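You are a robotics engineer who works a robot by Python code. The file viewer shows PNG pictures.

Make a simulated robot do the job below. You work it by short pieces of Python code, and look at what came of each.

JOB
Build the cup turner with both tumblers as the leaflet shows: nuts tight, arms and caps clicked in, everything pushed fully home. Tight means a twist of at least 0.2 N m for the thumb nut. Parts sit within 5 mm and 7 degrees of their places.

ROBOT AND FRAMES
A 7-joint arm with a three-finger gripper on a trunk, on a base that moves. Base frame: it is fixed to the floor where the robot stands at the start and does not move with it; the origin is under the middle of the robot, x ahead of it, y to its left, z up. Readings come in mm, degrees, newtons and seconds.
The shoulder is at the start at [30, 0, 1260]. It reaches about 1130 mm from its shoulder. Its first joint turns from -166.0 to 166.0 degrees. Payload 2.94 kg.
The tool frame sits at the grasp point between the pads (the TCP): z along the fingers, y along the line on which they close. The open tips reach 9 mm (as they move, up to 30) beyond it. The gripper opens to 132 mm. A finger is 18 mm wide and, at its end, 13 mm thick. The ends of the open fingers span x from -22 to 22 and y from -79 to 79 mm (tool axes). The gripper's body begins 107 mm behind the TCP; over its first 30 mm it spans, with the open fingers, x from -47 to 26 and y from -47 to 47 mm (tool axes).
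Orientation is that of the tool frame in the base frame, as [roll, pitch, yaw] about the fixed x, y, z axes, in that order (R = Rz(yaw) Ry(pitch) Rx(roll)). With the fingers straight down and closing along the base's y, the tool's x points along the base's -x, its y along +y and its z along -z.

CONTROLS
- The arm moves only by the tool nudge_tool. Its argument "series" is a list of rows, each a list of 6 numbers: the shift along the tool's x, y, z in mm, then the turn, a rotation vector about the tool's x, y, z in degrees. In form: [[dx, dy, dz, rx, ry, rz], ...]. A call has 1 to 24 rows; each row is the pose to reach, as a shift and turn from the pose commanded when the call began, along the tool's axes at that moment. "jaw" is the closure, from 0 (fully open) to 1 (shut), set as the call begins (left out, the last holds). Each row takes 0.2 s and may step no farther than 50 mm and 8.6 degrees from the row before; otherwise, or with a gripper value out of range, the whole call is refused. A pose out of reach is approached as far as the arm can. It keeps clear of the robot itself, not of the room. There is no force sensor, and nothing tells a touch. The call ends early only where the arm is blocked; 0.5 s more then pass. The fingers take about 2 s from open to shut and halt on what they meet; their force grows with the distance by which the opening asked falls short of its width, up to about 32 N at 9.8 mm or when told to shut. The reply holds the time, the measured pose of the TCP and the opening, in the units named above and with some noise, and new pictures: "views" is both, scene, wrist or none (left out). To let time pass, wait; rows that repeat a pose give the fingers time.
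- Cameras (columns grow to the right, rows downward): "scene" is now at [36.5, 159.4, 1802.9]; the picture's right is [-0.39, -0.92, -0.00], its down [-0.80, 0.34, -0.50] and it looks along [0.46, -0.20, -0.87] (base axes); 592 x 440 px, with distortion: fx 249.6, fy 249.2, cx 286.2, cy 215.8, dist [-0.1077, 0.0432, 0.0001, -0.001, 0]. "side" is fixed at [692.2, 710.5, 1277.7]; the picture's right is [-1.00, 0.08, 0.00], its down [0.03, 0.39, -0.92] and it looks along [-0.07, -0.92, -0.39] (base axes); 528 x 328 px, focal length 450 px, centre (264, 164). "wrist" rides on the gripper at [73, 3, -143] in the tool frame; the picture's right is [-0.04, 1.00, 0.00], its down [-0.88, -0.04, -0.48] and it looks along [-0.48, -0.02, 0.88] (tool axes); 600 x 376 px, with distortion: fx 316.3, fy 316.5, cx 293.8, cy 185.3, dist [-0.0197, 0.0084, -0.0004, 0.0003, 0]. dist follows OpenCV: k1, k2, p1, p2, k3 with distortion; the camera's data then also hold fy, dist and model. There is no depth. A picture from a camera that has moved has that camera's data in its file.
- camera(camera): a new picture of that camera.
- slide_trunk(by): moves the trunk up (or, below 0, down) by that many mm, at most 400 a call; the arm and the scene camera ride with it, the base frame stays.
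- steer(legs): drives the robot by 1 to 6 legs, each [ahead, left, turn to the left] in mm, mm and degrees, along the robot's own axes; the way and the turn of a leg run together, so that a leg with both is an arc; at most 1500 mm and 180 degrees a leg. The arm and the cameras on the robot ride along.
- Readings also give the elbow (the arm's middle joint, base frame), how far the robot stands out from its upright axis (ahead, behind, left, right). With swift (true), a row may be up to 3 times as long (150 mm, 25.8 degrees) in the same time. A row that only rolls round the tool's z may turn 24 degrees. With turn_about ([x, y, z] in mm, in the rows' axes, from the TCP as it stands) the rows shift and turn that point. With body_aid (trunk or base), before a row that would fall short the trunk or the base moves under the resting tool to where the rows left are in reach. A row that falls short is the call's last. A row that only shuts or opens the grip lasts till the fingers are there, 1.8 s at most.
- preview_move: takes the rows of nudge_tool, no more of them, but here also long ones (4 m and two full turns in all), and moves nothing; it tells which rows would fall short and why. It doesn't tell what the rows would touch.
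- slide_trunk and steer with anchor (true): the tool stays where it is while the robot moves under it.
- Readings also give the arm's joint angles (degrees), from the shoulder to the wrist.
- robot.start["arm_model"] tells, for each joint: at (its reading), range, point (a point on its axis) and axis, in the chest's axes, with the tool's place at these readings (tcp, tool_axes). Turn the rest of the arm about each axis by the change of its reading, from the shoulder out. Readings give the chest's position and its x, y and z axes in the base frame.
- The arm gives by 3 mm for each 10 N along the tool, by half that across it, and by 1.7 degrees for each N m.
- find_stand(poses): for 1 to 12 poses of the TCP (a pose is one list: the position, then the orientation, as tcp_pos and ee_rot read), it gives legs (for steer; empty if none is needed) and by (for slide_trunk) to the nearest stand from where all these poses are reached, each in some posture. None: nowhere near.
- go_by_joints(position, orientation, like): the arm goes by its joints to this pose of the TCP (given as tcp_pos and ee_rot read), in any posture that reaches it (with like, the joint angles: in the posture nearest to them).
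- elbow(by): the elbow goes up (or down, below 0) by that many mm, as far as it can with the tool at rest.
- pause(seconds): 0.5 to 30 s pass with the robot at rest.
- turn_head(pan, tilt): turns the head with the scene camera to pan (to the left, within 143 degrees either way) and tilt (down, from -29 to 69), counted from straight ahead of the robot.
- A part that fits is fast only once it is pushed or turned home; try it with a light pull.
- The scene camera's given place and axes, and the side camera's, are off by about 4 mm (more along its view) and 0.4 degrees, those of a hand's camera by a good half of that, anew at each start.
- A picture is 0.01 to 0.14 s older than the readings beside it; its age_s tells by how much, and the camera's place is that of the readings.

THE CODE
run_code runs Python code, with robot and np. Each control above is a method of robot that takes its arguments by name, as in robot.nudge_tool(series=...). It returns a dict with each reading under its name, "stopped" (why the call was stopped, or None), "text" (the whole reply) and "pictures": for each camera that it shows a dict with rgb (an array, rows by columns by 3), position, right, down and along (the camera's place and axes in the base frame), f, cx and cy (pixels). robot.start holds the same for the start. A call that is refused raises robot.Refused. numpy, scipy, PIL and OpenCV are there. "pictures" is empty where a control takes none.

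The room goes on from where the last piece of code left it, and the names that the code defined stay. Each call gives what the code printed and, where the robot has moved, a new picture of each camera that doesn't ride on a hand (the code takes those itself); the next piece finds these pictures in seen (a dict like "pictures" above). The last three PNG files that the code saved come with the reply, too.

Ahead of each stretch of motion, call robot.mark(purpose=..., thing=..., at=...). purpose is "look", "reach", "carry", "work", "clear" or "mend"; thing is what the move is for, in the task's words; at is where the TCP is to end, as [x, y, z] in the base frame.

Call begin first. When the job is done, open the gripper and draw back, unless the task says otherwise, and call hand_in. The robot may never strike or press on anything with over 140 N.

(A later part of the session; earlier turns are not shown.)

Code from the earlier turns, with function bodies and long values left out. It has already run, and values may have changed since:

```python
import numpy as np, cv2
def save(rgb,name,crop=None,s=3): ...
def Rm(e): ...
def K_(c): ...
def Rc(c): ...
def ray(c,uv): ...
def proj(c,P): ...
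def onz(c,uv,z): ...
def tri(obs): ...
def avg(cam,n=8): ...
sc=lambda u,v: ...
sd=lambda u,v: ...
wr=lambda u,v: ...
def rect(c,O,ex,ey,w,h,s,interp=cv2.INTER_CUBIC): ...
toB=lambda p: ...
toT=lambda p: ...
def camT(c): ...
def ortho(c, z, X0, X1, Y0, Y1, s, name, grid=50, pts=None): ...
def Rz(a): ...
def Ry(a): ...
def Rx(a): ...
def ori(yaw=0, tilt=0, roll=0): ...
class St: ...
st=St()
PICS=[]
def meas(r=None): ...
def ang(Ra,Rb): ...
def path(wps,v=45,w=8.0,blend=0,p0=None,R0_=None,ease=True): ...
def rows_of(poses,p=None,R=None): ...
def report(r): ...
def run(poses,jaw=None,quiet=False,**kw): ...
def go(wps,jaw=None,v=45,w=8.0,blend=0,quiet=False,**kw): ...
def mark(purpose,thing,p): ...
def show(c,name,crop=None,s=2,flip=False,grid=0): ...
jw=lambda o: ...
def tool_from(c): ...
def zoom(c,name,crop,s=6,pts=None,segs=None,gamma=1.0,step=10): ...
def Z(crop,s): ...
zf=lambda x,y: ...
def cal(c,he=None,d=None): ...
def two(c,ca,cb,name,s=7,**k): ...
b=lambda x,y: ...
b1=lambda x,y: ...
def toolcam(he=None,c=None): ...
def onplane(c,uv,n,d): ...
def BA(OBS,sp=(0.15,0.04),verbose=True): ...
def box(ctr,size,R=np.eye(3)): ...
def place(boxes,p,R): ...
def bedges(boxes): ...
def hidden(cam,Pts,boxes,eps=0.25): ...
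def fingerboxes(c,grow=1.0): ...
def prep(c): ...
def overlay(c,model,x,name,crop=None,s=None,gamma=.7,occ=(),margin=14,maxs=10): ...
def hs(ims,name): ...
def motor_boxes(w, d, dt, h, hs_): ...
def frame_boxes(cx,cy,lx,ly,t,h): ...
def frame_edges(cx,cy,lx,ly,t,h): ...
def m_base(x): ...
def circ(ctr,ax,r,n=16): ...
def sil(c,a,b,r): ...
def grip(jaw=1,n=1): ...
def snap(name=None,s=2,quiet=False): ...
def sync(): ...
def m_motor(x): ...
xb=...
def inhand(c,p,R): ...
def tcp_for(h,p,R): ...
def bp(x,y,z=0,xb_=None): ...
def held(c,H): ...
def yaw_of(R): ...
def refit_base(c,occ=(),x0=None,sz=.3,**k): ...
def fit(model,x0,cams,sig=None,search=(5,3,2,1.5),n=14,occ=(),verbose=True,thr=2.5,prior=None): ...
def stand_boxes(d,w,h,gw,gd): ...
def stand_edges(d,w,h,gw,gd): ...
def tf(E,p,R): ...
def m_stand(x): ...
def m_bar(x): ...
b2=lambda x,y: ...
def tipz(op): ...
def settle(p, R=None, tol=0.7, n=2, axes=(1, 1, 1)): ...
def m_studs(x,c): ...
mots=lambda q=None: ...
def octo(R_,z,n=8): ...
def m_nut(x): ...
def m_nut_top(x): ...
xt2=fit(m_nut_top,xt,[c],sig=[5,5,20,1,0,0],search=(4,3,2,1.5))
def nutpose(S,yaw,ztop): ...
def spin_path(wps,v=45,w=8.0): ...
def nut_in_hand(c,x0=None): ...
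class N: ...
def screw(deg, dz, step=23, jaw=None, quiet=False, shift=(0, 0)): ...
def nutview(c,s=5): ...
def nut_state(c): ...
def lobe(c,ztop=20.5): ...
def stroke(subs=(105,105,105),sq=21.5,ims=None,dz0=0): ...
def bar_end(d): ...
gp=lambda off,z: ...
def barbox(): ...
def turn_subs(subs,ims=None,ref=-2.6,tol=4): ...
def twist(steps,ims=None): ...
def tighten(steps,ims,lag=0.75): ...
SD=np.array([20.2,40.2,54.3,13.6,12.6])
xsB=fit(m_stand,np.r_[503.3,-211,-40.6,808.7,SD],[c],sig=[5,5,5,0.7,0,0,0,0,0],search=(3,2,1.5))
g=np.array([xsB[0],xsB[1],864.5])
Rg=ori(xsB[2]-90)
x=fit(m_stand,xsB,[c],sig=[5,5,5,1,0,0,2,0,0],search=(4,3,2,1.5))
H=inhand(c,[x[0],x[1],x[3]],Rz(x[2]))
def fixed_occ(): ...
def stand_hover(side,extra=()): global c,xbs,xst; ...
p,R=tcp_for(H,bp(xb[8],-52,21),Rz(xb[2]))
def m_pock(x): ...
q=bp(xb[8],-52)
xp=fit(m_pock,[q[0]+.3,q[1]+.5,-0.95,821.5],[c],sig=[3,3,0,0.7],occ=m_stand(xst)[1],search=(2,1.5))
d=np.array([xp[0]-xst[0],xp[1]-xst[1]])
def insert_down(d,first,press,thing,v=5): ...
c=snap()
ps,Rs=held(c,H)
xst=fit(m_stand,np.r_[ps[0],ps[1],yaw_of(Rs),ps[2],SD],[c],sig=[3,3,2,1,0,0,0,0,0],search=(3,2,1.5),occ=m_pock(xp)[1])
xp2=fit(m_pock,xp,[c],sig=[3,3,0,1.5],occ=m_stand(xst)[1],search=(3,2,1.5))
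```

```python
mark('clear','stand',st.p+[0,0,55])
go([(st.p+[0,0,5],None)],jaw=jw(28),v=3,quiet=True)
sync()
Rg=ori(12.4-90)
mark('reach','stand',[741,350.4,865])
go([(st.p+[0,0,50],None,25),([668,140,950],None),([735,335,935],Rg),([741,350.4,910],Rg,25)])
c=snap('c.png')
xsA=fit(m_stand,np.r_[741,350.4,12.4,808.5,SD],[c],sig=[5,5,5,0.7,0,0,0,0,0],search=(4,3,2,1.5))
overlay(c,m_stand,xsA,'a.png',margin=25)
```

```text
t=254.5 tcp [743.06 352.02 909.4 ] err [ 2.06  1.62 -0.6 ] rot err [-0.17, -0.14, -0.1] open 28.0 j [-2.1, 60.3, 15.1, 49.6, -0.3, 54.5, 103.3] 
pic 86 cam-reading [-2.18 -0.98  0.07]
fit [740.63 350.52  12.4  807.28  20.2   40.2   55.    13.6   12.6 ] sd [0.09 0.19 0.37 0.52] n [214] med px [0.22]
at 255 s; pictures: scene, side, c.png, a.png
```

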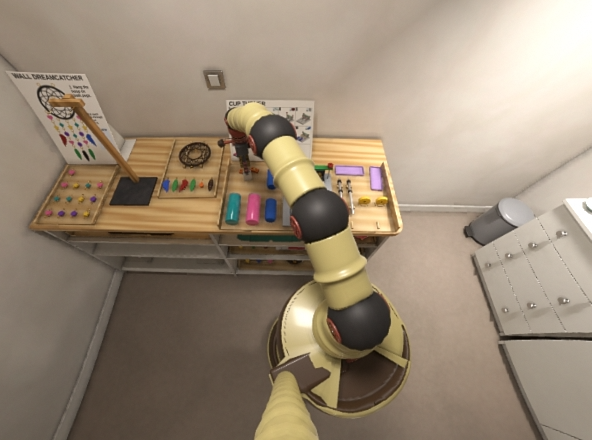

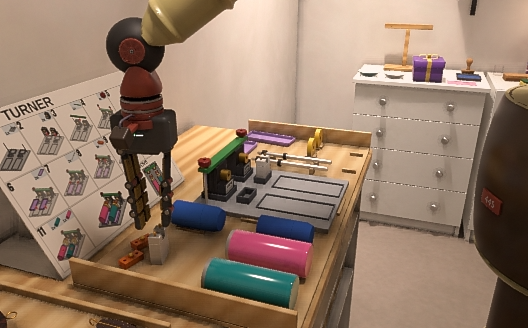

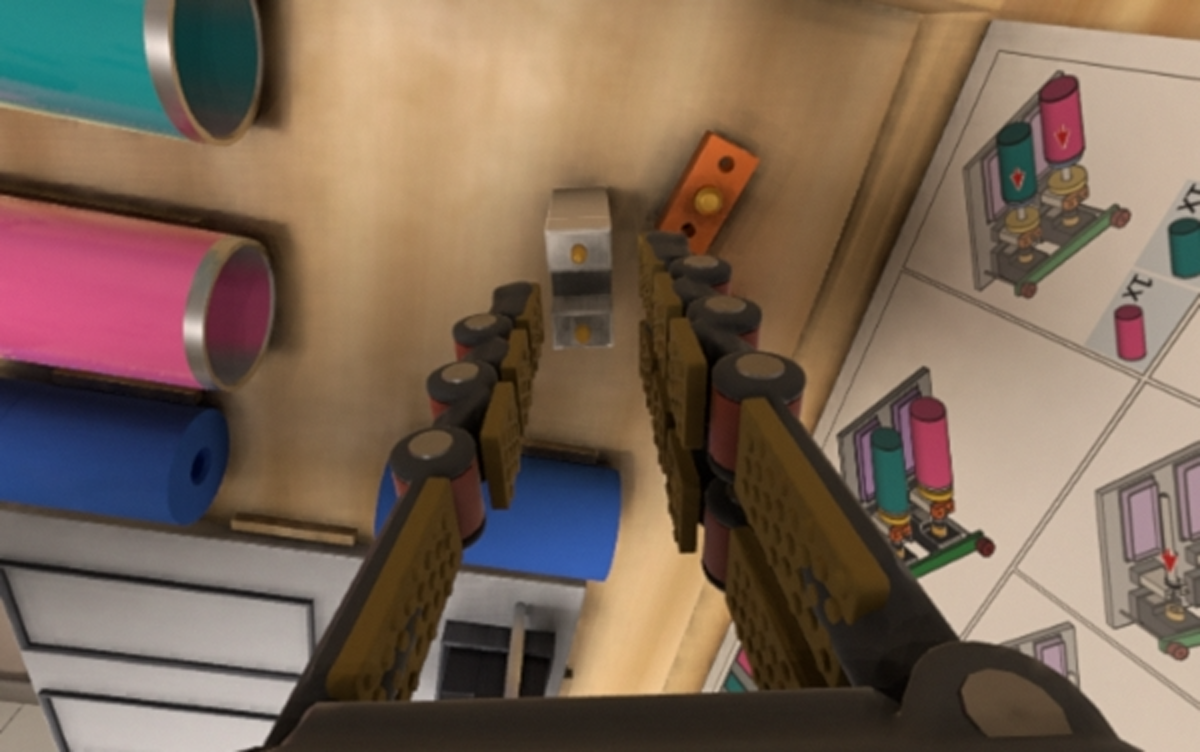

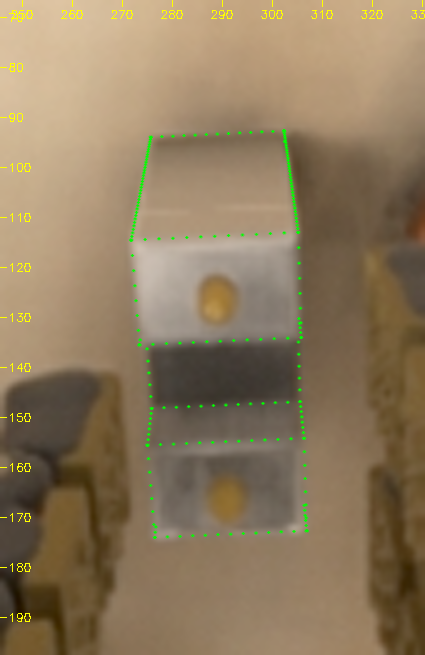

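```python
sync()
g=np.array([xsA[0],xsA[1],864]);Rg=ori(xsA[2]-90)
go([(g+[0,0,35],Rg,11),(g,Rg,16)],jaw=jw(33))
settle(g,tol=2.2,n=1)
grip(jw(7))
c=snap()
x=fit(m_stand,xsA,[c],sig=[5,5,5,1,0,0,0,0,0],search=(4,3,2,1.5))
H=inhand(c,[x[0],x[1],x[3]],Rz(x[2])); print(H[0])
sync()
p,R=tcp_for(H,bp(xb[8],52,21),Rz(xb[2])); print(p)
mark('carry','stand',p-[0,0,21])
go([(st.p+[0,0,20],None,20),([725,335,935],None),([670,180,938],R),(p+[0,0,25],R),(p,R,15)])
d=stand_hover(1); print(d)
q=bp(xb[8],52)
xp=fit(m_pock,[q[0],q[1],-0.95,821.5],[c],sig=[3,3,0,0.7],occ=m_stand(xst)[1],search=(4,3,2,1.5))
d=np.array([xp[0]-xst[0],xp[1]-xst[1]]); print(d)
overlay(c,m_pock,xp,'b.png',crop=(255,85,335,150),s=10,occ=m_stand(xst)[1])
```

```text
t=255.8 tcp [738.66 349.59 865.1 ] err [-1.97 -0.94  1.1 ] rot err [-0.02, 0.1, -0.2] open 33.4 j [-2.0, 63.5, 16.0, 48.4, 0.1, 51.7, 103.0] 
t=256.9 tcp [738.41 349.91 865.2 ] err [-2.22 -0.61  1.2 ] rot err [-0.14, 0.17, -0.2] open 19.8 j [-2.1, 63.6, 15.9, 48.3, 0.1, 51.9, 103.1] 
pic 87 cam-reading [-2.01 -0.07 -0.5 ]
fit [738.92 348.78  14.3  807.54  20.2   40.2   55.    13.6   12.6 ] sd [0.1  0.31 0.34 0.6 ] n [110] med px [0.29]
[-1.11  0.46 57.66]
[667.28 110.99 899.86]
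t=260.3 tcp [667.86 112.77 897.2 ] err [ 0.59  1.77 -2.66] rot err [-0.02, -0.3, 0.15] open 19.8 j [14.5, 38.9, 29.2, 75.6, -0.1, 35.9, 101.8] 
pic 88 cam-reading [-3.15 -0.38  0.18]
fit [667.55 111.68  -3.17 840.04  20.2   40.2   55.    13.6   12.6 ] sd [0.24 0.2  0.71 0.43] n [105] med px [0.33]
fit [731.24  57.55  -0.91 820.46  52.    58.55  60.01  13.59 -65.1   28.    47.9   15.05   3.19] sd [0.1  0.14 0.08 0.32] n [197] med px [0.24]
pocket [666.97 110.58 820.46] stand [667.55 111.68  -3.17 840.04] [668.36 111.53 839.54]
[ -0.58  -1.1  -19.58]
fit [667.07 110.74  -0.95 821.63] sd [0.19 0.2  0.69] n [62] med px [0.27]
[-0.48 -0.94]
at 260 s; pictures: scene, side, c.png, a.png, b.png
```

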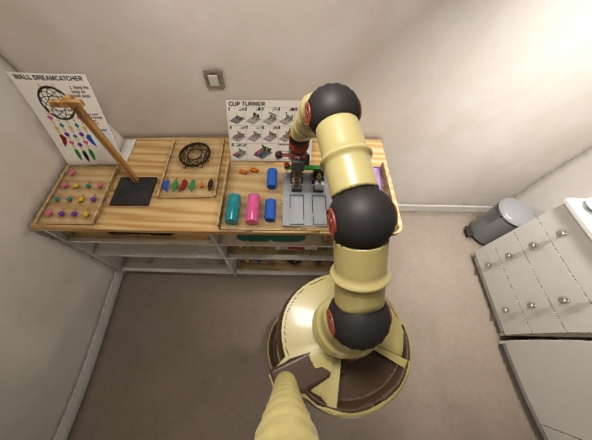

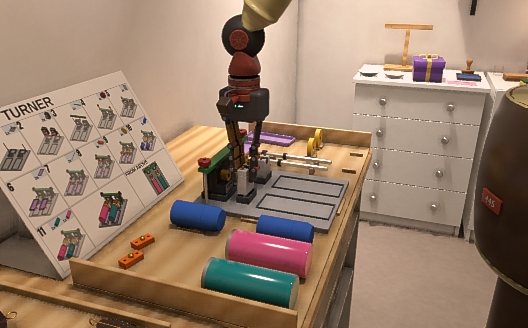

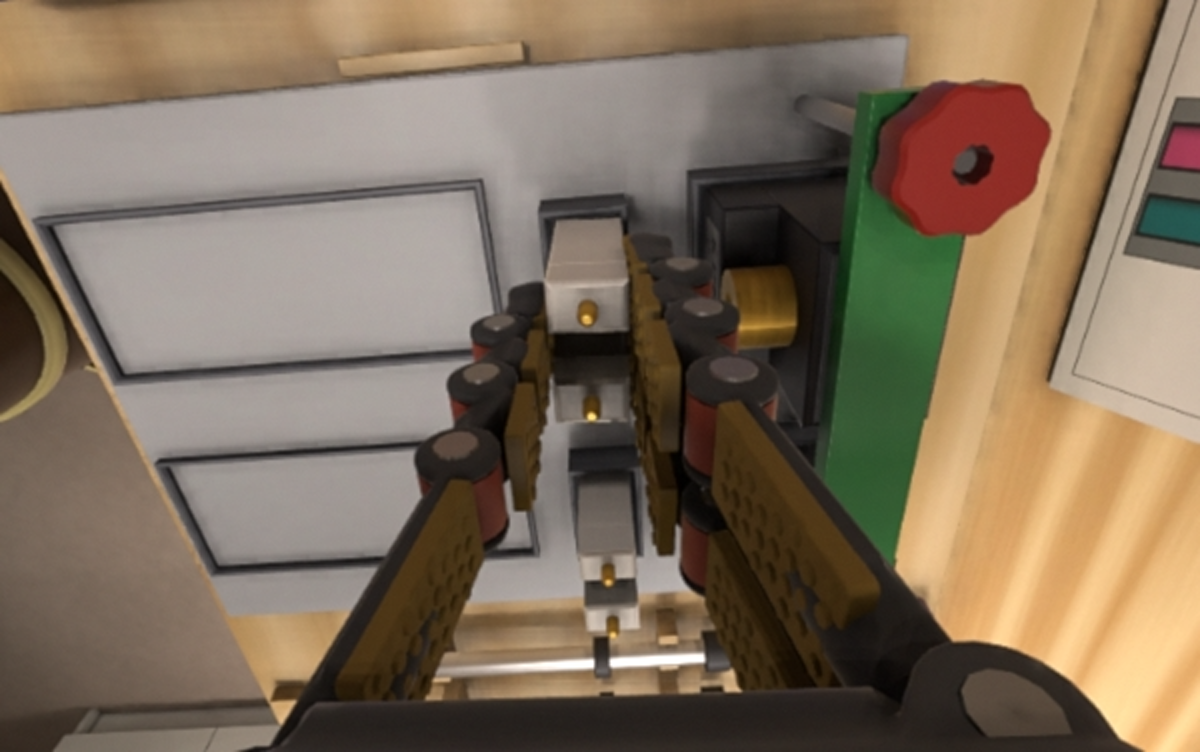

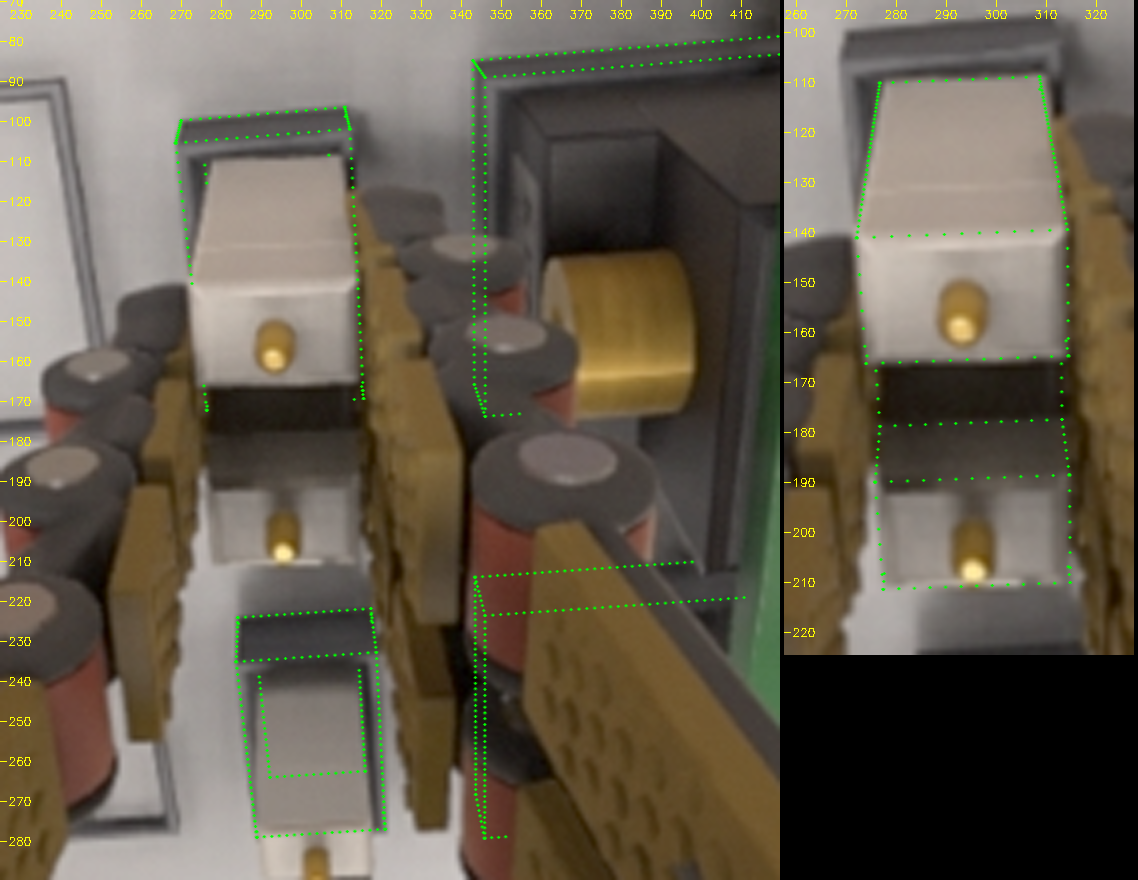

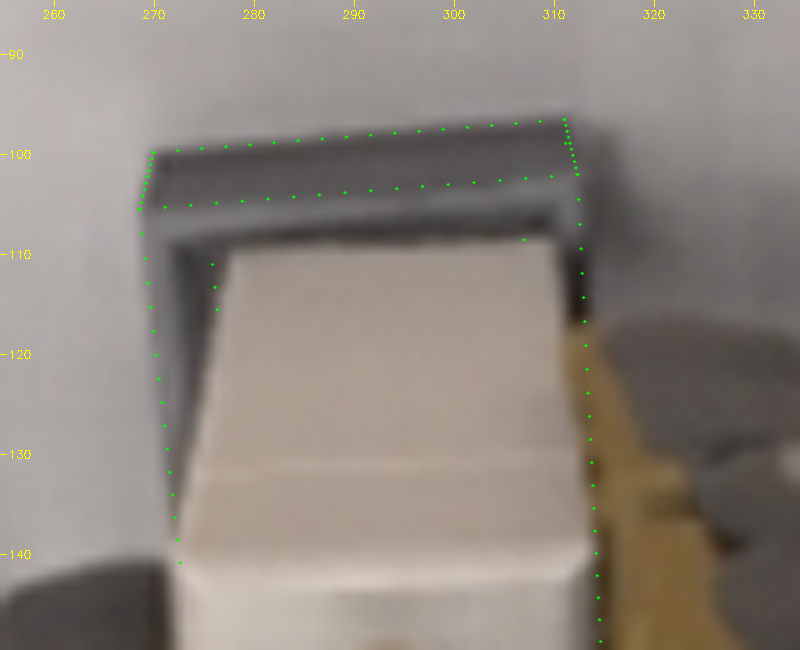

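```python
def insert_down(d,first,press,thing,v=5,dyaw=0,dz0=1.0):
    sync(); p0=st.p.copy()
    go([(p0+[d[0],d[1],-dz0],Rz(dyaw)@st.R,3),(p0+[d[0],d[1],-first],None,v)])
    if meas()[0][2]-st.p[2]<2.8:
        mark('work',thing,st.p-[0,0,press-5])
        go([(st.p+[0,0,-press],None)],v=4); return True
    return False
print(insert_down([-0.7,-1.0],12,11,'stand',dyaw=2.1))
c=snap('c.png')
print('bottom',c['tp'][2]-57.5)
```

```text
t=261.5 tcp [667.63 110.27 886.1 ] err [ 0.47 -1.5   0.9 ] rot err [0.01, 0.4, -0.1] open 19.8 j [14.6, 40.3, 29.3, 74.7, -0.1, 35.8, 99.7] 
t=262.3 tcp [667.57 109.15 878.2 ] err [ 0.4  -2.61  4.  ] rot err [0.11, 0.4, -0.1] open 19.8 j [14.7, 41.3, 29.4, 74.1, 0.1, 35.4, 99.4] 
True
pic 89 cam-reading [-2.01  1.   -0.12]
bottom 820.7
at 262 s; pictures: scene, side, c.png
```

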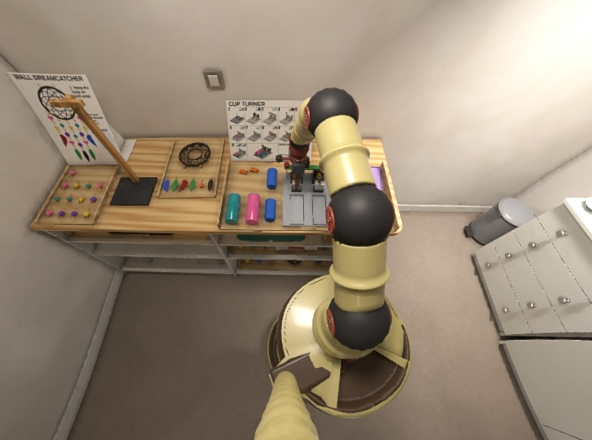

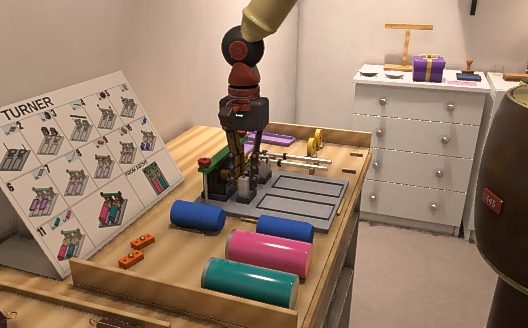

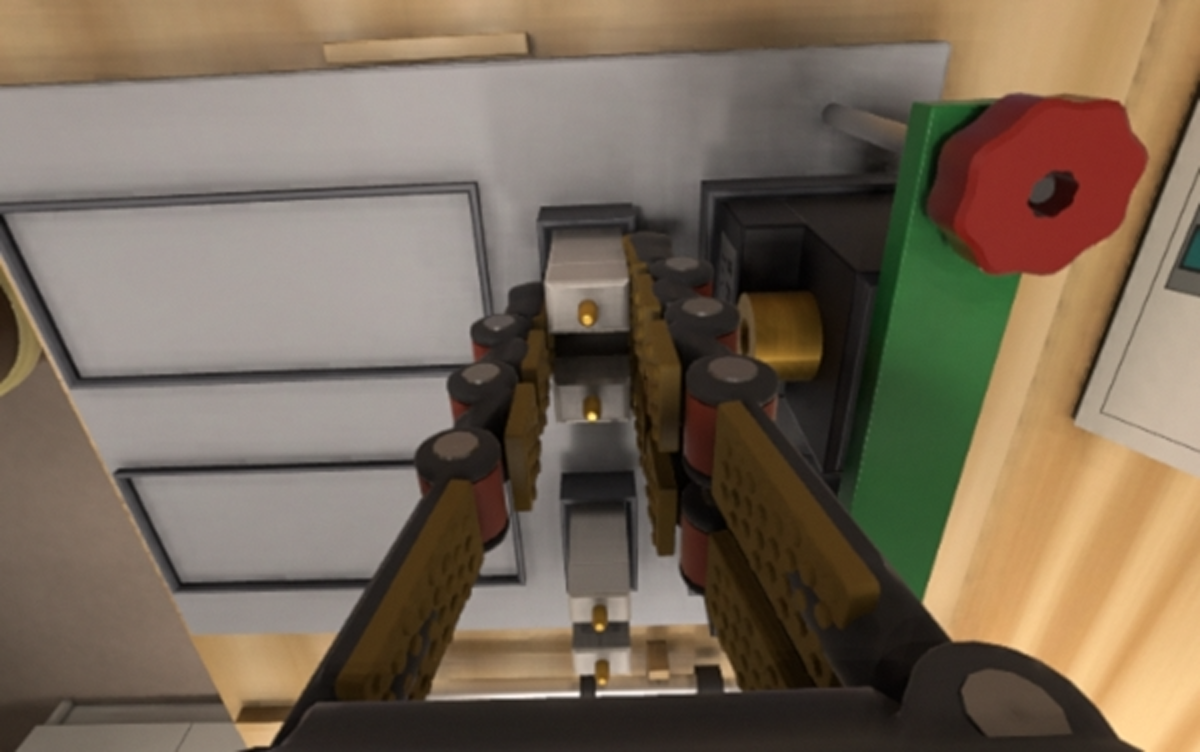

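```python
def m_frames(x):
    X,Y,yaw,z,sp,lx,ly,t,h=x
    E=[];B=[]
    for s in(-1,1):
        E+=frame_edges(0,s*sp,lx,ly,t,h);B+=frame_boxes(0,s*sp,lx,ly,t,h)
    return tf(E,[X,Y,z],Rz(yaw)),place(B,[X,Y,z],Rz(yaw))
c89=cal(PICS[89])
print([onz(c89,wr(*q),824) for q in [(478,183),(0,205),(70,387),(115,470),(175,590),(525,583)]])
cs=[cal(PICS[i]) for i in (6,11,15,88,89)]
xf=fit(m_frames,[556,59.8,-0.95,821.2,52,156,66,2.5,3],cs,sig=[9,9,1,0.7,0,9,9,2,2],search=(4,3,2,1.5),n=24)
overlay(cs[-1],m_frames,xf,'a.png',s=4)
def m_tray(x):
    p=[x[0],x[1],x[3]];R=Rz(x[2]);L,W,h,t=x[4:8]
    if len(x)>8: R=R@Rx(x[8])@Ry(x[9])
    E=bedges([box([0,0,h/2],[L,W,h])])+[e for e in bedges([box([0,0,h/2],[L-2*t,W-2*t,h])]) if min(e[0][2],e[1][2])>h-.01]
    return tf(E,p,R),place(frame_boxes(0,0,L,W,t,h)+[box([0,0,1],[L,W,2])],p,R)
cs=[cal(PICS[i]) for i in (0,1,18)]
xt1=fit(m_tray,[784,-165,89,808.7,148,56,12,2.5],cs,sig=[9,9,5,1,9,9,5,1],search=(6,4,3,2,1.5),n=20)
xt2=fit(m_tray,np.r_[738,-286,-5,808.7,xt1[4:]],cs,sig=[9,9,5,1,0,0,0,0],search=(6,4,3,2,1.5),n=20)
hs([overlay(cs[0],m_tray,xt1,None,s=5),overlay(cs[0],m_tray,xt2,None,s=5),overlay(cs[2],m_tray,xt1,None,s=3)],'b.png')
```

```text
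[array([635.41, 142.13, 824.  ]), array([485.85, 144.75, 824.  ]), array([478.25,  79.87, 824.  ]), array([479.  ,  42.62, 824.  ]), array([477.92, -22.76, 824.  ]), array([631.62, -26.74, 824.  ])]
fit [556.57  59.91  -0.91 822.87  52.   155.67  65.56   3.95   2.17] sd [0.07 0.04 0.03 0.14 0.11 0.09 0.11 0.13] n [290, 261, 323, 283, 249] med px [0.37, 0.58, 0.4, 0.37, 0.29]
Traceback (most recent call last):
  File "code93", line 19, in <module>
    xt1=fit(m_tray,[784,-165,89,808.7,148,56,12,2.5],cs,sig=[9,9,5,1,9,9,5,1],search=(6,4,3,2,1.5),n=20)
  File "code26", line 35, in fit
    s=least_squares(f,x[free]); x=full(s.x)
  File "code26", line 33, in f
    z=full(y); r=np.concatenate(raw(z))
                                ~~~^^^
  File "code26", line 30, in raw
    def raw(x): return [((proj(c,pts(x,c)[0])-q)*nn).sum(1)[ok] for c,(ok,q,nn,w) in zip(cams,M)]
                          ~~~~~~~~~~~~~~~~~~~^~
ValueError: operands could not be broadcast together with shapes (480,2) (320,2)
at 262 s; pictures: a.png
```

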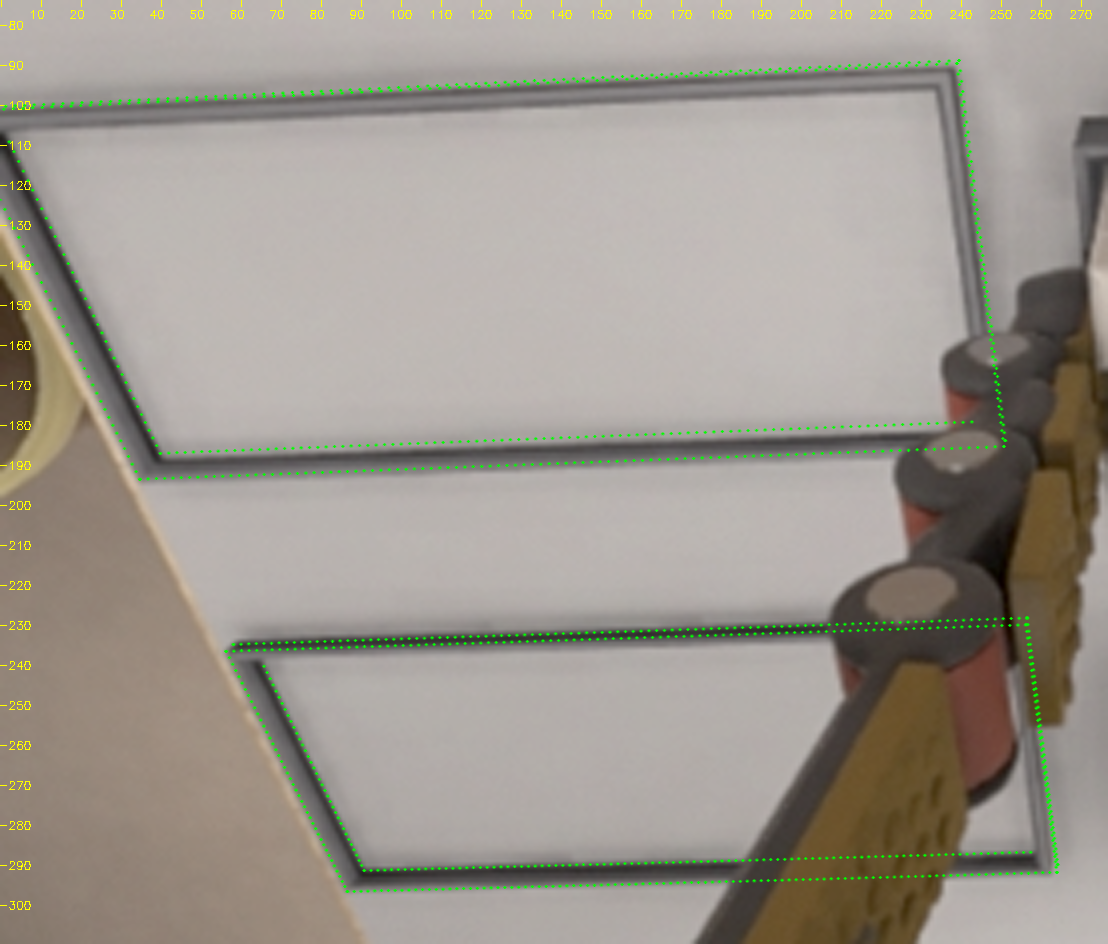

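```python
def rect_edges(L,W,z):
    q=[np.array([a*L/2,b*W/2,z]) for a,b in[(1,1),(-1,1),(-1,-1),(1,-1)]]; return [(q[i],q[(i+1)%4]) for i in range(4)]
def m_tray(x):
    p=[x[0],x[1],x[3]];R=Rz(x[2]);L,W,h,t=x[4:8]
    if len(x)>8: R=R@Rx(x[8])@Ry(x[9])
    E=rect_edges(L,W,0)+rect_edges(L,W,h)+rect_edges(L-2*t,W-2*t,h)
    return tf(E,p,R),place(frame_boxes(0,0,L,W,t,h)+[box([0,0,1],[L,W,2])],p,R)
c0=cal(PICS[0])
print([onz(c0,wr(*q),820) for q in [(492,562),(655,610),(633,655),(472,612),(428,445),(498,478),(428,602),(362,578)]])
xt1=fit(m_tray,[784,-165,89,808.7,148,58,11,2.5],cs,sig=[9,9,5,1,1,1,2,.5],search=(5,4,3,2,1.5),n=20)
xt2=fit(m_tray,np.r_[738,-286,-5,808.7,xt1[4:]],cs,sig=[9,9,5,1,0,0,0,0],search=(6,4,3,2,1.5),n=20)
hs([overlay(cs[0],m_tray,xt1,None,s=5),overlay(cs[0],m_tray,xt2,None,s=5),overlay(cs[2],m_tray,xt1,None,s=3)],'b.png')
```

```text
[array([ 756.35, -236.49,  820.  ]), array([761.38, -93.58, 820.  ]), array([820.11, -88.82, 820.  ]), array([ 816.84, -235.84,  820.  ]), array([ 664.36, -310.92,  820.  ]), array([ 674.91, -256.24,  820.  ]), array([ 818.14, -273.05,  820.  ]), array([ 810.06, -329.36,  820.  ])]
fit [ 787.64 -162.88   88.37  811.82  146.     56.93    1.82    2.5 ] sd [0.53 0.16 0.36 0.57 0.28 0.53 0.55 0.5 ] n [115, 42, 21] med px [0.32, 0.42, 0.13]
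fit [ 745.38 -285.42   -6.84  807.13  146.     56.93    1.82    2.5 ] sd [0.23 0.14 0.16 0.27] n [157, 128, 56] med px [0.28, 0.5, 0.41]
at 262 s; pictures: b.png
```

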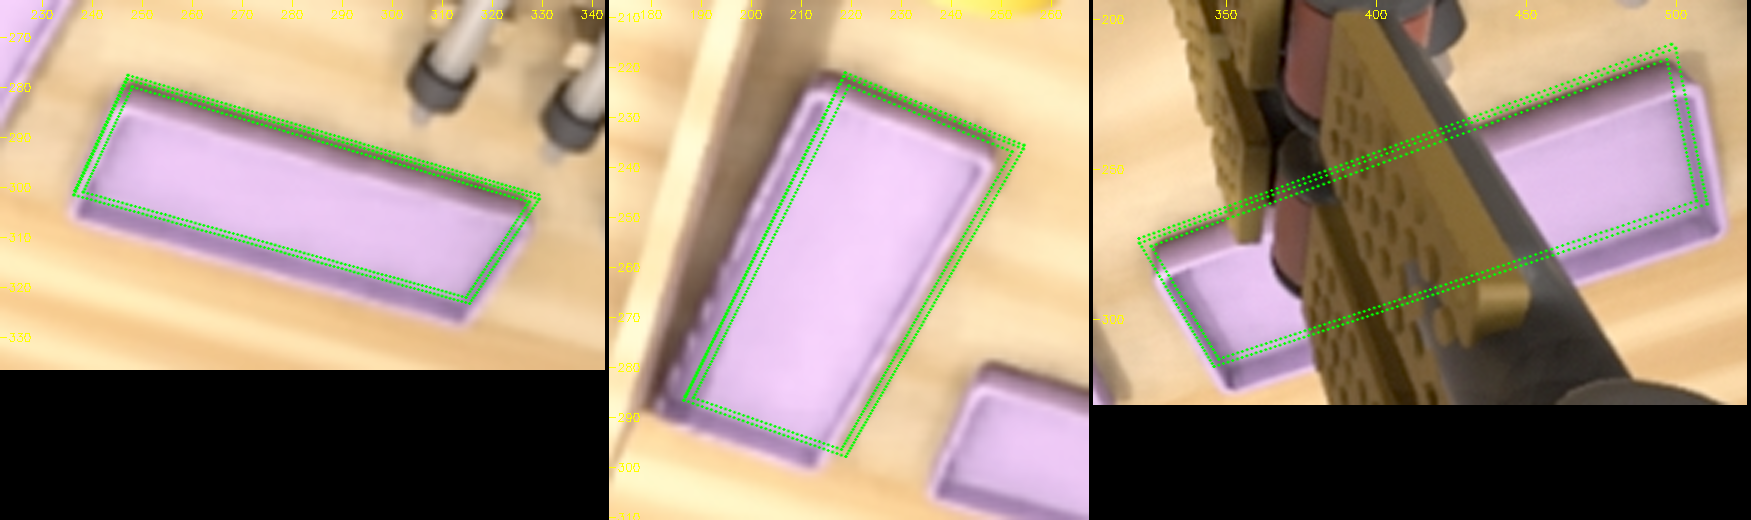

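```python
mark('clear','stand',st.p+[0,0,55])
go([(st.p+[0,0,4],None)],jaw=jw(28),v=2,quiet=True)
sync()
go([(st.p+[0,0,50],None,25)],quiet=True)
Rg=ori(-91.6)
mark('reach','drip tray',[788.4,-169,843])
go([([672,40,962],None),([760,-140,962],Rg),([788.4,-169,935],Rg),([788.4,-169,885],Rg,30)],jaw=jw(74))
c=snap('c.png')
xt1=fit(m_tray,[788.4,-163,88.4,808.7,147,57.5,12,2.5],[c,cs[0],cs[2]],sig=[9,9,5,0.7,2,2,2,.5],search=(2,1.5,1.5),n=20)
hs([overlay(c,m_tray,xt1,None,s=3),overlay(cs[0],m_tray,xt1,None,s=5)],'a.png')
```

```text
t=268.0 tcp [ 787.96 -166.61  881.2 ] err [-0.44  2.39 -3.8 ] rot err [0.1, -0.0, 0.3] open 74.2 j [36.6, 60.8, 17.3, 49.6, 0.2, 52.1, 77.9] 
pic 90 cam-reading [-1.07  0.16 -0.93]
fit [ 789.39 -162.88   88.15  810.3   146.23   56.49   11.42    2.16] sd [0.2  0.08 0.15 0.44 0.19 0.35 0.45 0.11] n [89, 188, 43] med px [0.22, 0.4, 0.48]
at 268 s; pictures: scene, side, c.png, a.png
```

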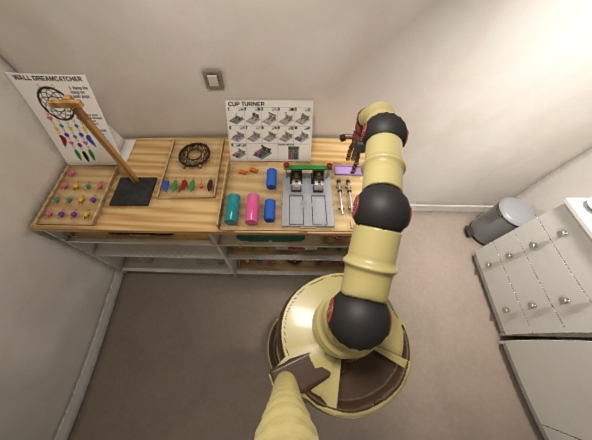

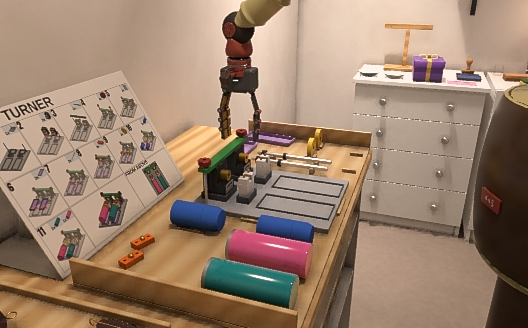

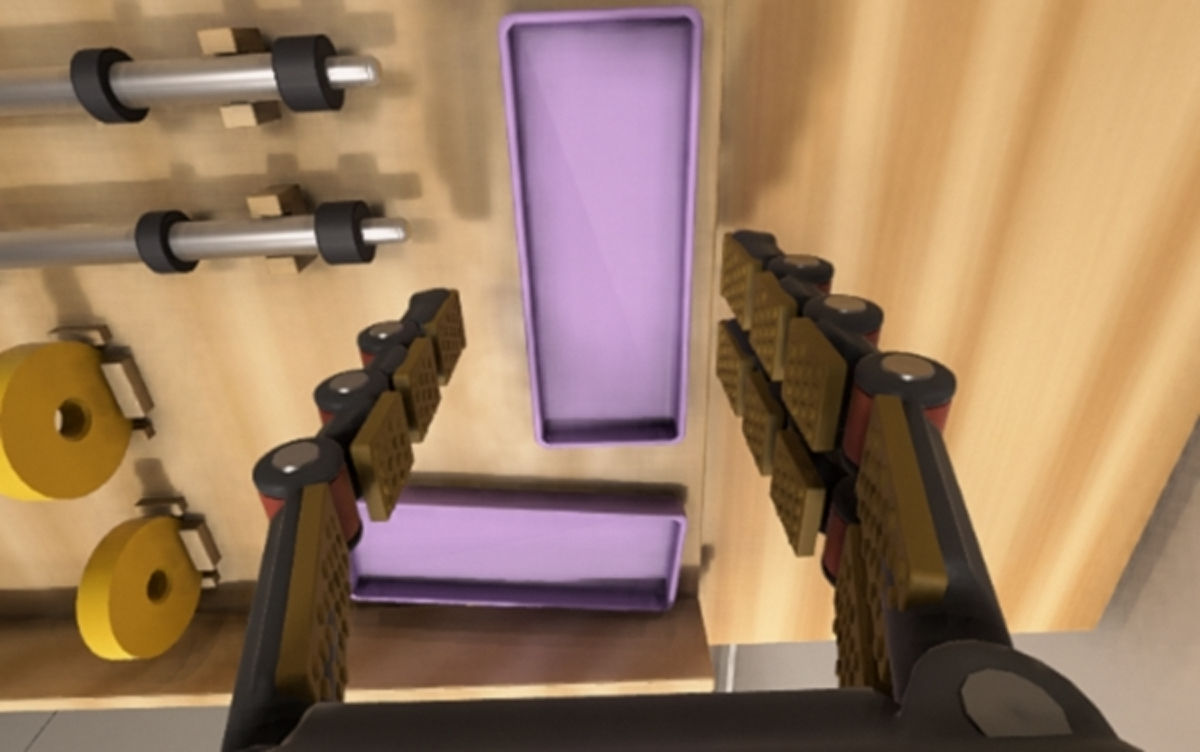

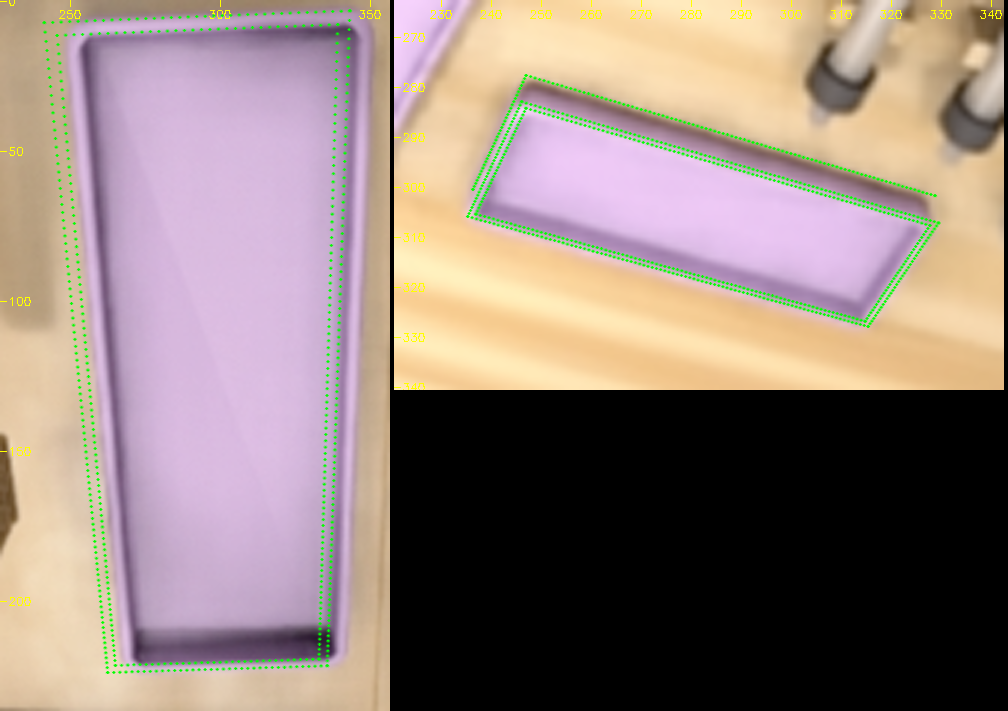

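```python
print([onz(c,wr(*q),819) for q in [(499,12),(703,5),(686,443),(535,448)]])
xt1=fit(m_tray,[793.6,-163.2,88.3,808.7,147,57,10.5,2.2],[c],sig=[9,9,5,0,2,2,0,.5],search=(3,2,1.5,1.5),n=20)
xtb=fit(m_tray,xt1,[c,cs[0],cs[2]],sig=[9,9,5,0,2,2,3,.5],search=(2,1.5,1.5),n=20)
hs([overlay(c,m_tray,xt1,None,s=3),overlay(cs[0],m_tray,xtb,None,s=5),overlay(cs[2],m_tray,xtb,None,s=3)],'a.png')
```

```text
[array([767.7 , -88.46, 819.  ]), array([824.92, -90.52, 819.  ]), array([ 821.17, -239.02,  819.  ]), array([ 762.13, -237.26,  819.  ])]
fit [ 793.67 -162.86   88.27  808.7   146.32   57.53   10.5     2.33] sd [0.07 0.09 0.1  0.18 0.16 0.09] n [159] med px [0.16]
fit [ 793.67 -163.37   88.28  808.7   147.33   57.95    8.88    2.29] sd [0.07 0.08 0.1  0.18 0.17 0.22 0.08] n [159, 191, 26] med px [0.18, 0.55, 0.15]
at 268 s; pictures: a.png
```

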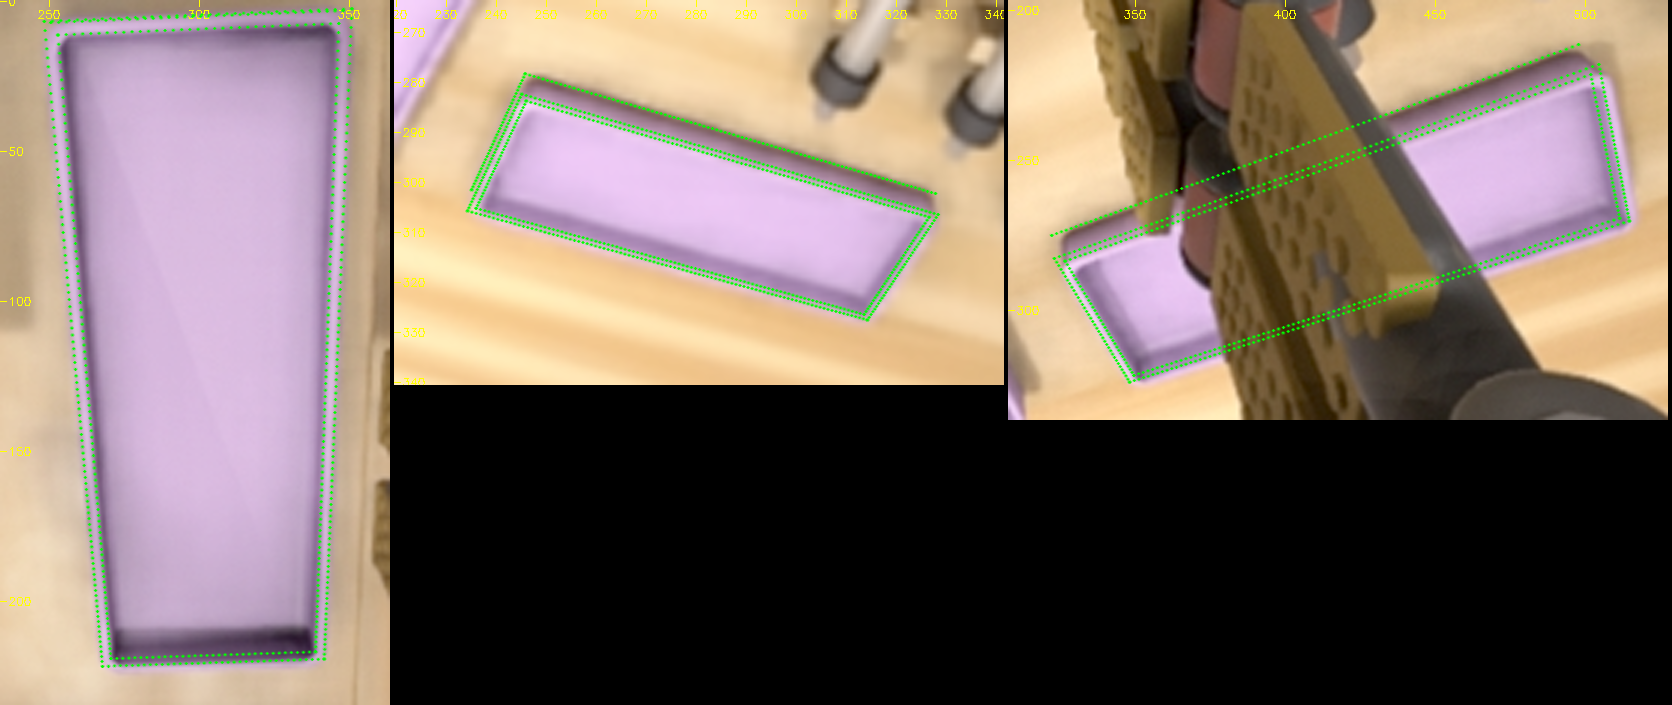

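```python
TD=np.array([147.2,57.9,9.8,2.3])
sync()
g=np.array([793.7,-163.3,841.0]);Rg=ori(88.28-180)
go([(g+[0,0,20],Rg,20),(g,Rg,12)],jaw=jw(70))
settle(g,tol=1.6,n=1)
grip(jw(51))
c=snap()
x=fit(m_tray,np.r_[793.7,-163.3,88.28,808.7,TD],[c],sig=[5,5,3,1,0,0,0,0],search=(4,3,2,1.5),n=20)
overlay(c,m_tray,x,'a.png',s=3,margin=30)
H=inhand(c,[x[0],x[1],x[3]],Rz(x[2]-180)); print(H[0],yaw_of(H[1]))
```

```text
t=269.3 tcp [ 792.74 -165.32  843.8 ] err [-0.96 -2.02  2.8 ] rot err [0.21, 0.29, -0.08] open 69.8 j [36.4, 65.7, 16.5, 46.2, 0.2, 51.6, 78.6] 
t=270.0 tcp [ 795.82 -163.12  841.4 ] err [ 1.16 -1.84  3.2 ] rot err [0.21, 0.29, -0.08] open 69.8 j [36.3, 66.1, 16.4, 45.8, 0.2, 51.7, 78.7] 
t=271.0 tcp [ 793.7  -162.73  842.2 ] err [-0.96 -1.45  4.  ] rot err [0.2, -0.11, -0.08] open 57.9 j [36.3, 65.6, 16.8, 46.4, 0.4, 50.9, 78.6] 
pic 91 cam-reading [-0.83  0.4  -1.64]
fit [ 793.65 -163.61   88.24  809.28  147.2    57.9     9.8     2.3 ] sd [0.06 0.05 0.09 0.17] n [148] med px [0.23]
[-1.   -0.07 32.92] 179.95846586441345
at 271 s; pictures: scene, side, a.png
```

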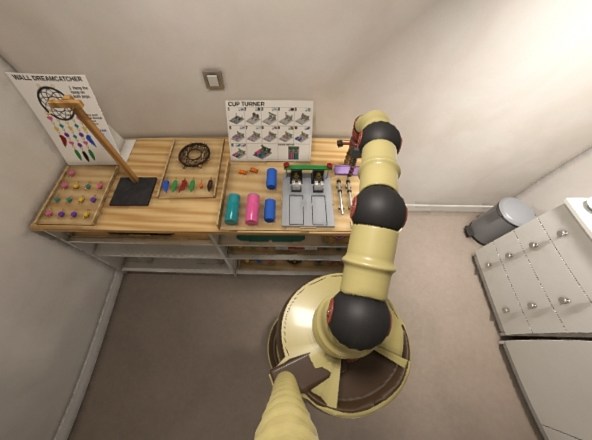

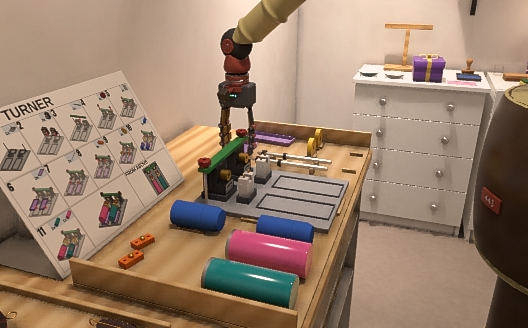

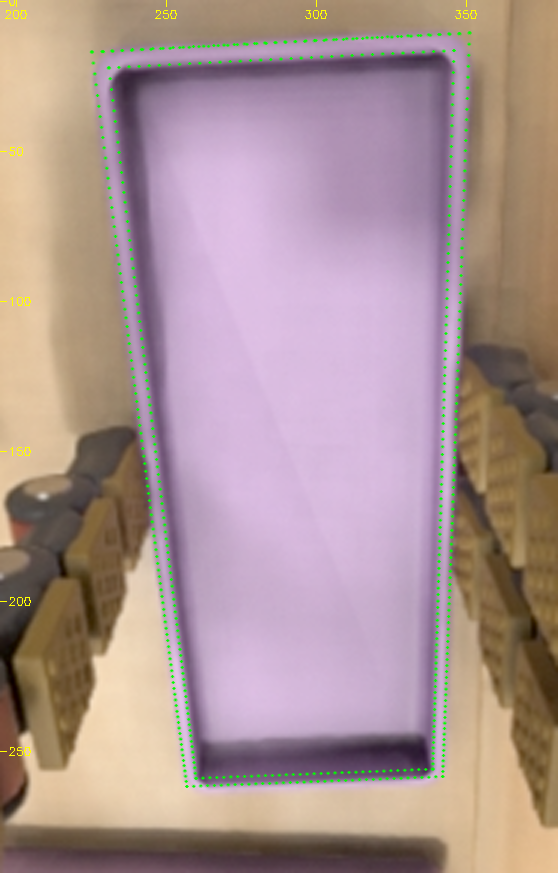

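```python
def fp(side,x=None):
    x=xf if x is None else x
    return np.array([x[0],x[1],821.3])+Rz(x[2])@[0,side*52,0]
def stands(): return place(stand_boxes(*SD),bp(xb[8],52),Rz(xb[2]))+place(stand_boxes(*SD),bp(xb[8],-52),Rz(xb[2]))
def tray_hover(side,extra=()):
    global c,xtr,xfr
    c=snap('c.png'); pt,Rt=held(c,H)
    xtr=fit(m_tray,np.r_[pt[0],pt[1],yaw_of(Rt),pt[2],TD,0,0],[c],sig=[3,3,2,1,0,0,0,0,2,2],search=(3,2,1.5),n=20)
    occ=m_tray(xtr)[1]+fixed_occ()+stands()+list(extra)
    xfr=fit(m_frames,xf,[c],sig=[4,4,1,1,0,0,0,0,0],occ=occ,search=(4,3,2,1.5),n=24)
    xbs=refit_base(c,occ,sz=1,search=(4,3,2,1.5))
    tg=fp(side,xfr); print('frame',tg,'by pockets',bp(-175.1,side*52+0.3,0,xbs),'tray',xtr[:4],pt)
    hs([overlay(c,m_frames,xfr,None,s=3,occ=occ),overlay(c,m_tray,xtr,None,s=3)],'a.png')
    return tg-np.array([xtr[0],xtr[1],xtr[3]])
sync()
p,R=tcp_for(H,fp(1)+[0,0,9],Rz(-0.93)); print(p)
mark('carry','drip tray',p-[0,0,9])
go([(st.p+[0,0,15],None,15),([788,-168,930],None),([650,-150,935],ori(-55)),([565,70,915],R),(p+[0,0,20],R),(p,R,12)])
d=tray_hover(1); print(d)
```

```text
[556.51 111.93 863.22]
t=276.0 tcp [557.68 112.24 861.1 ] err [ 1.17  0.31 -2.12] rot err [-0.39, 0.31, -0.03] open 57.9 j [12.6, 31.1, 36.6, 89.5, -0.3, 23.1, 12.0] 
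pic 92 cam-reading [ 0.34  0.59 -1.5 ]
fit [558.41 111.95  -0.93 829.76 147.2   57.9    9.8    2.3    0.45  -0.26] sd [0.05 0.09 0.09 0.27 0.67 0.24] n [154] med px [0.23]
fit [557.72  58.85  -0.88 820.58  52.   155.67  65.56   3.95   2.17] sd [0.04 0.09 0.04 0.16] n [310] med px [0.18]
fit [728.33  56.66  -0.91 822.25  52.    58.55  60.01  13.59 -65.1   28.    47.9   15.05   3.19] sd [0.49 0.2  0.19 0.47] n [122] med px [0.11]
frame [558.52 110.84 821.3 ] by pockets [554.08 111.75 822.25] tray [558.41 111.95  -0.93 829.76] [558.39 111.99 828.18]
[ 0.11 -1.1  -8.46]
at 276 s; pictures: scene, side, c.png, a.png
```

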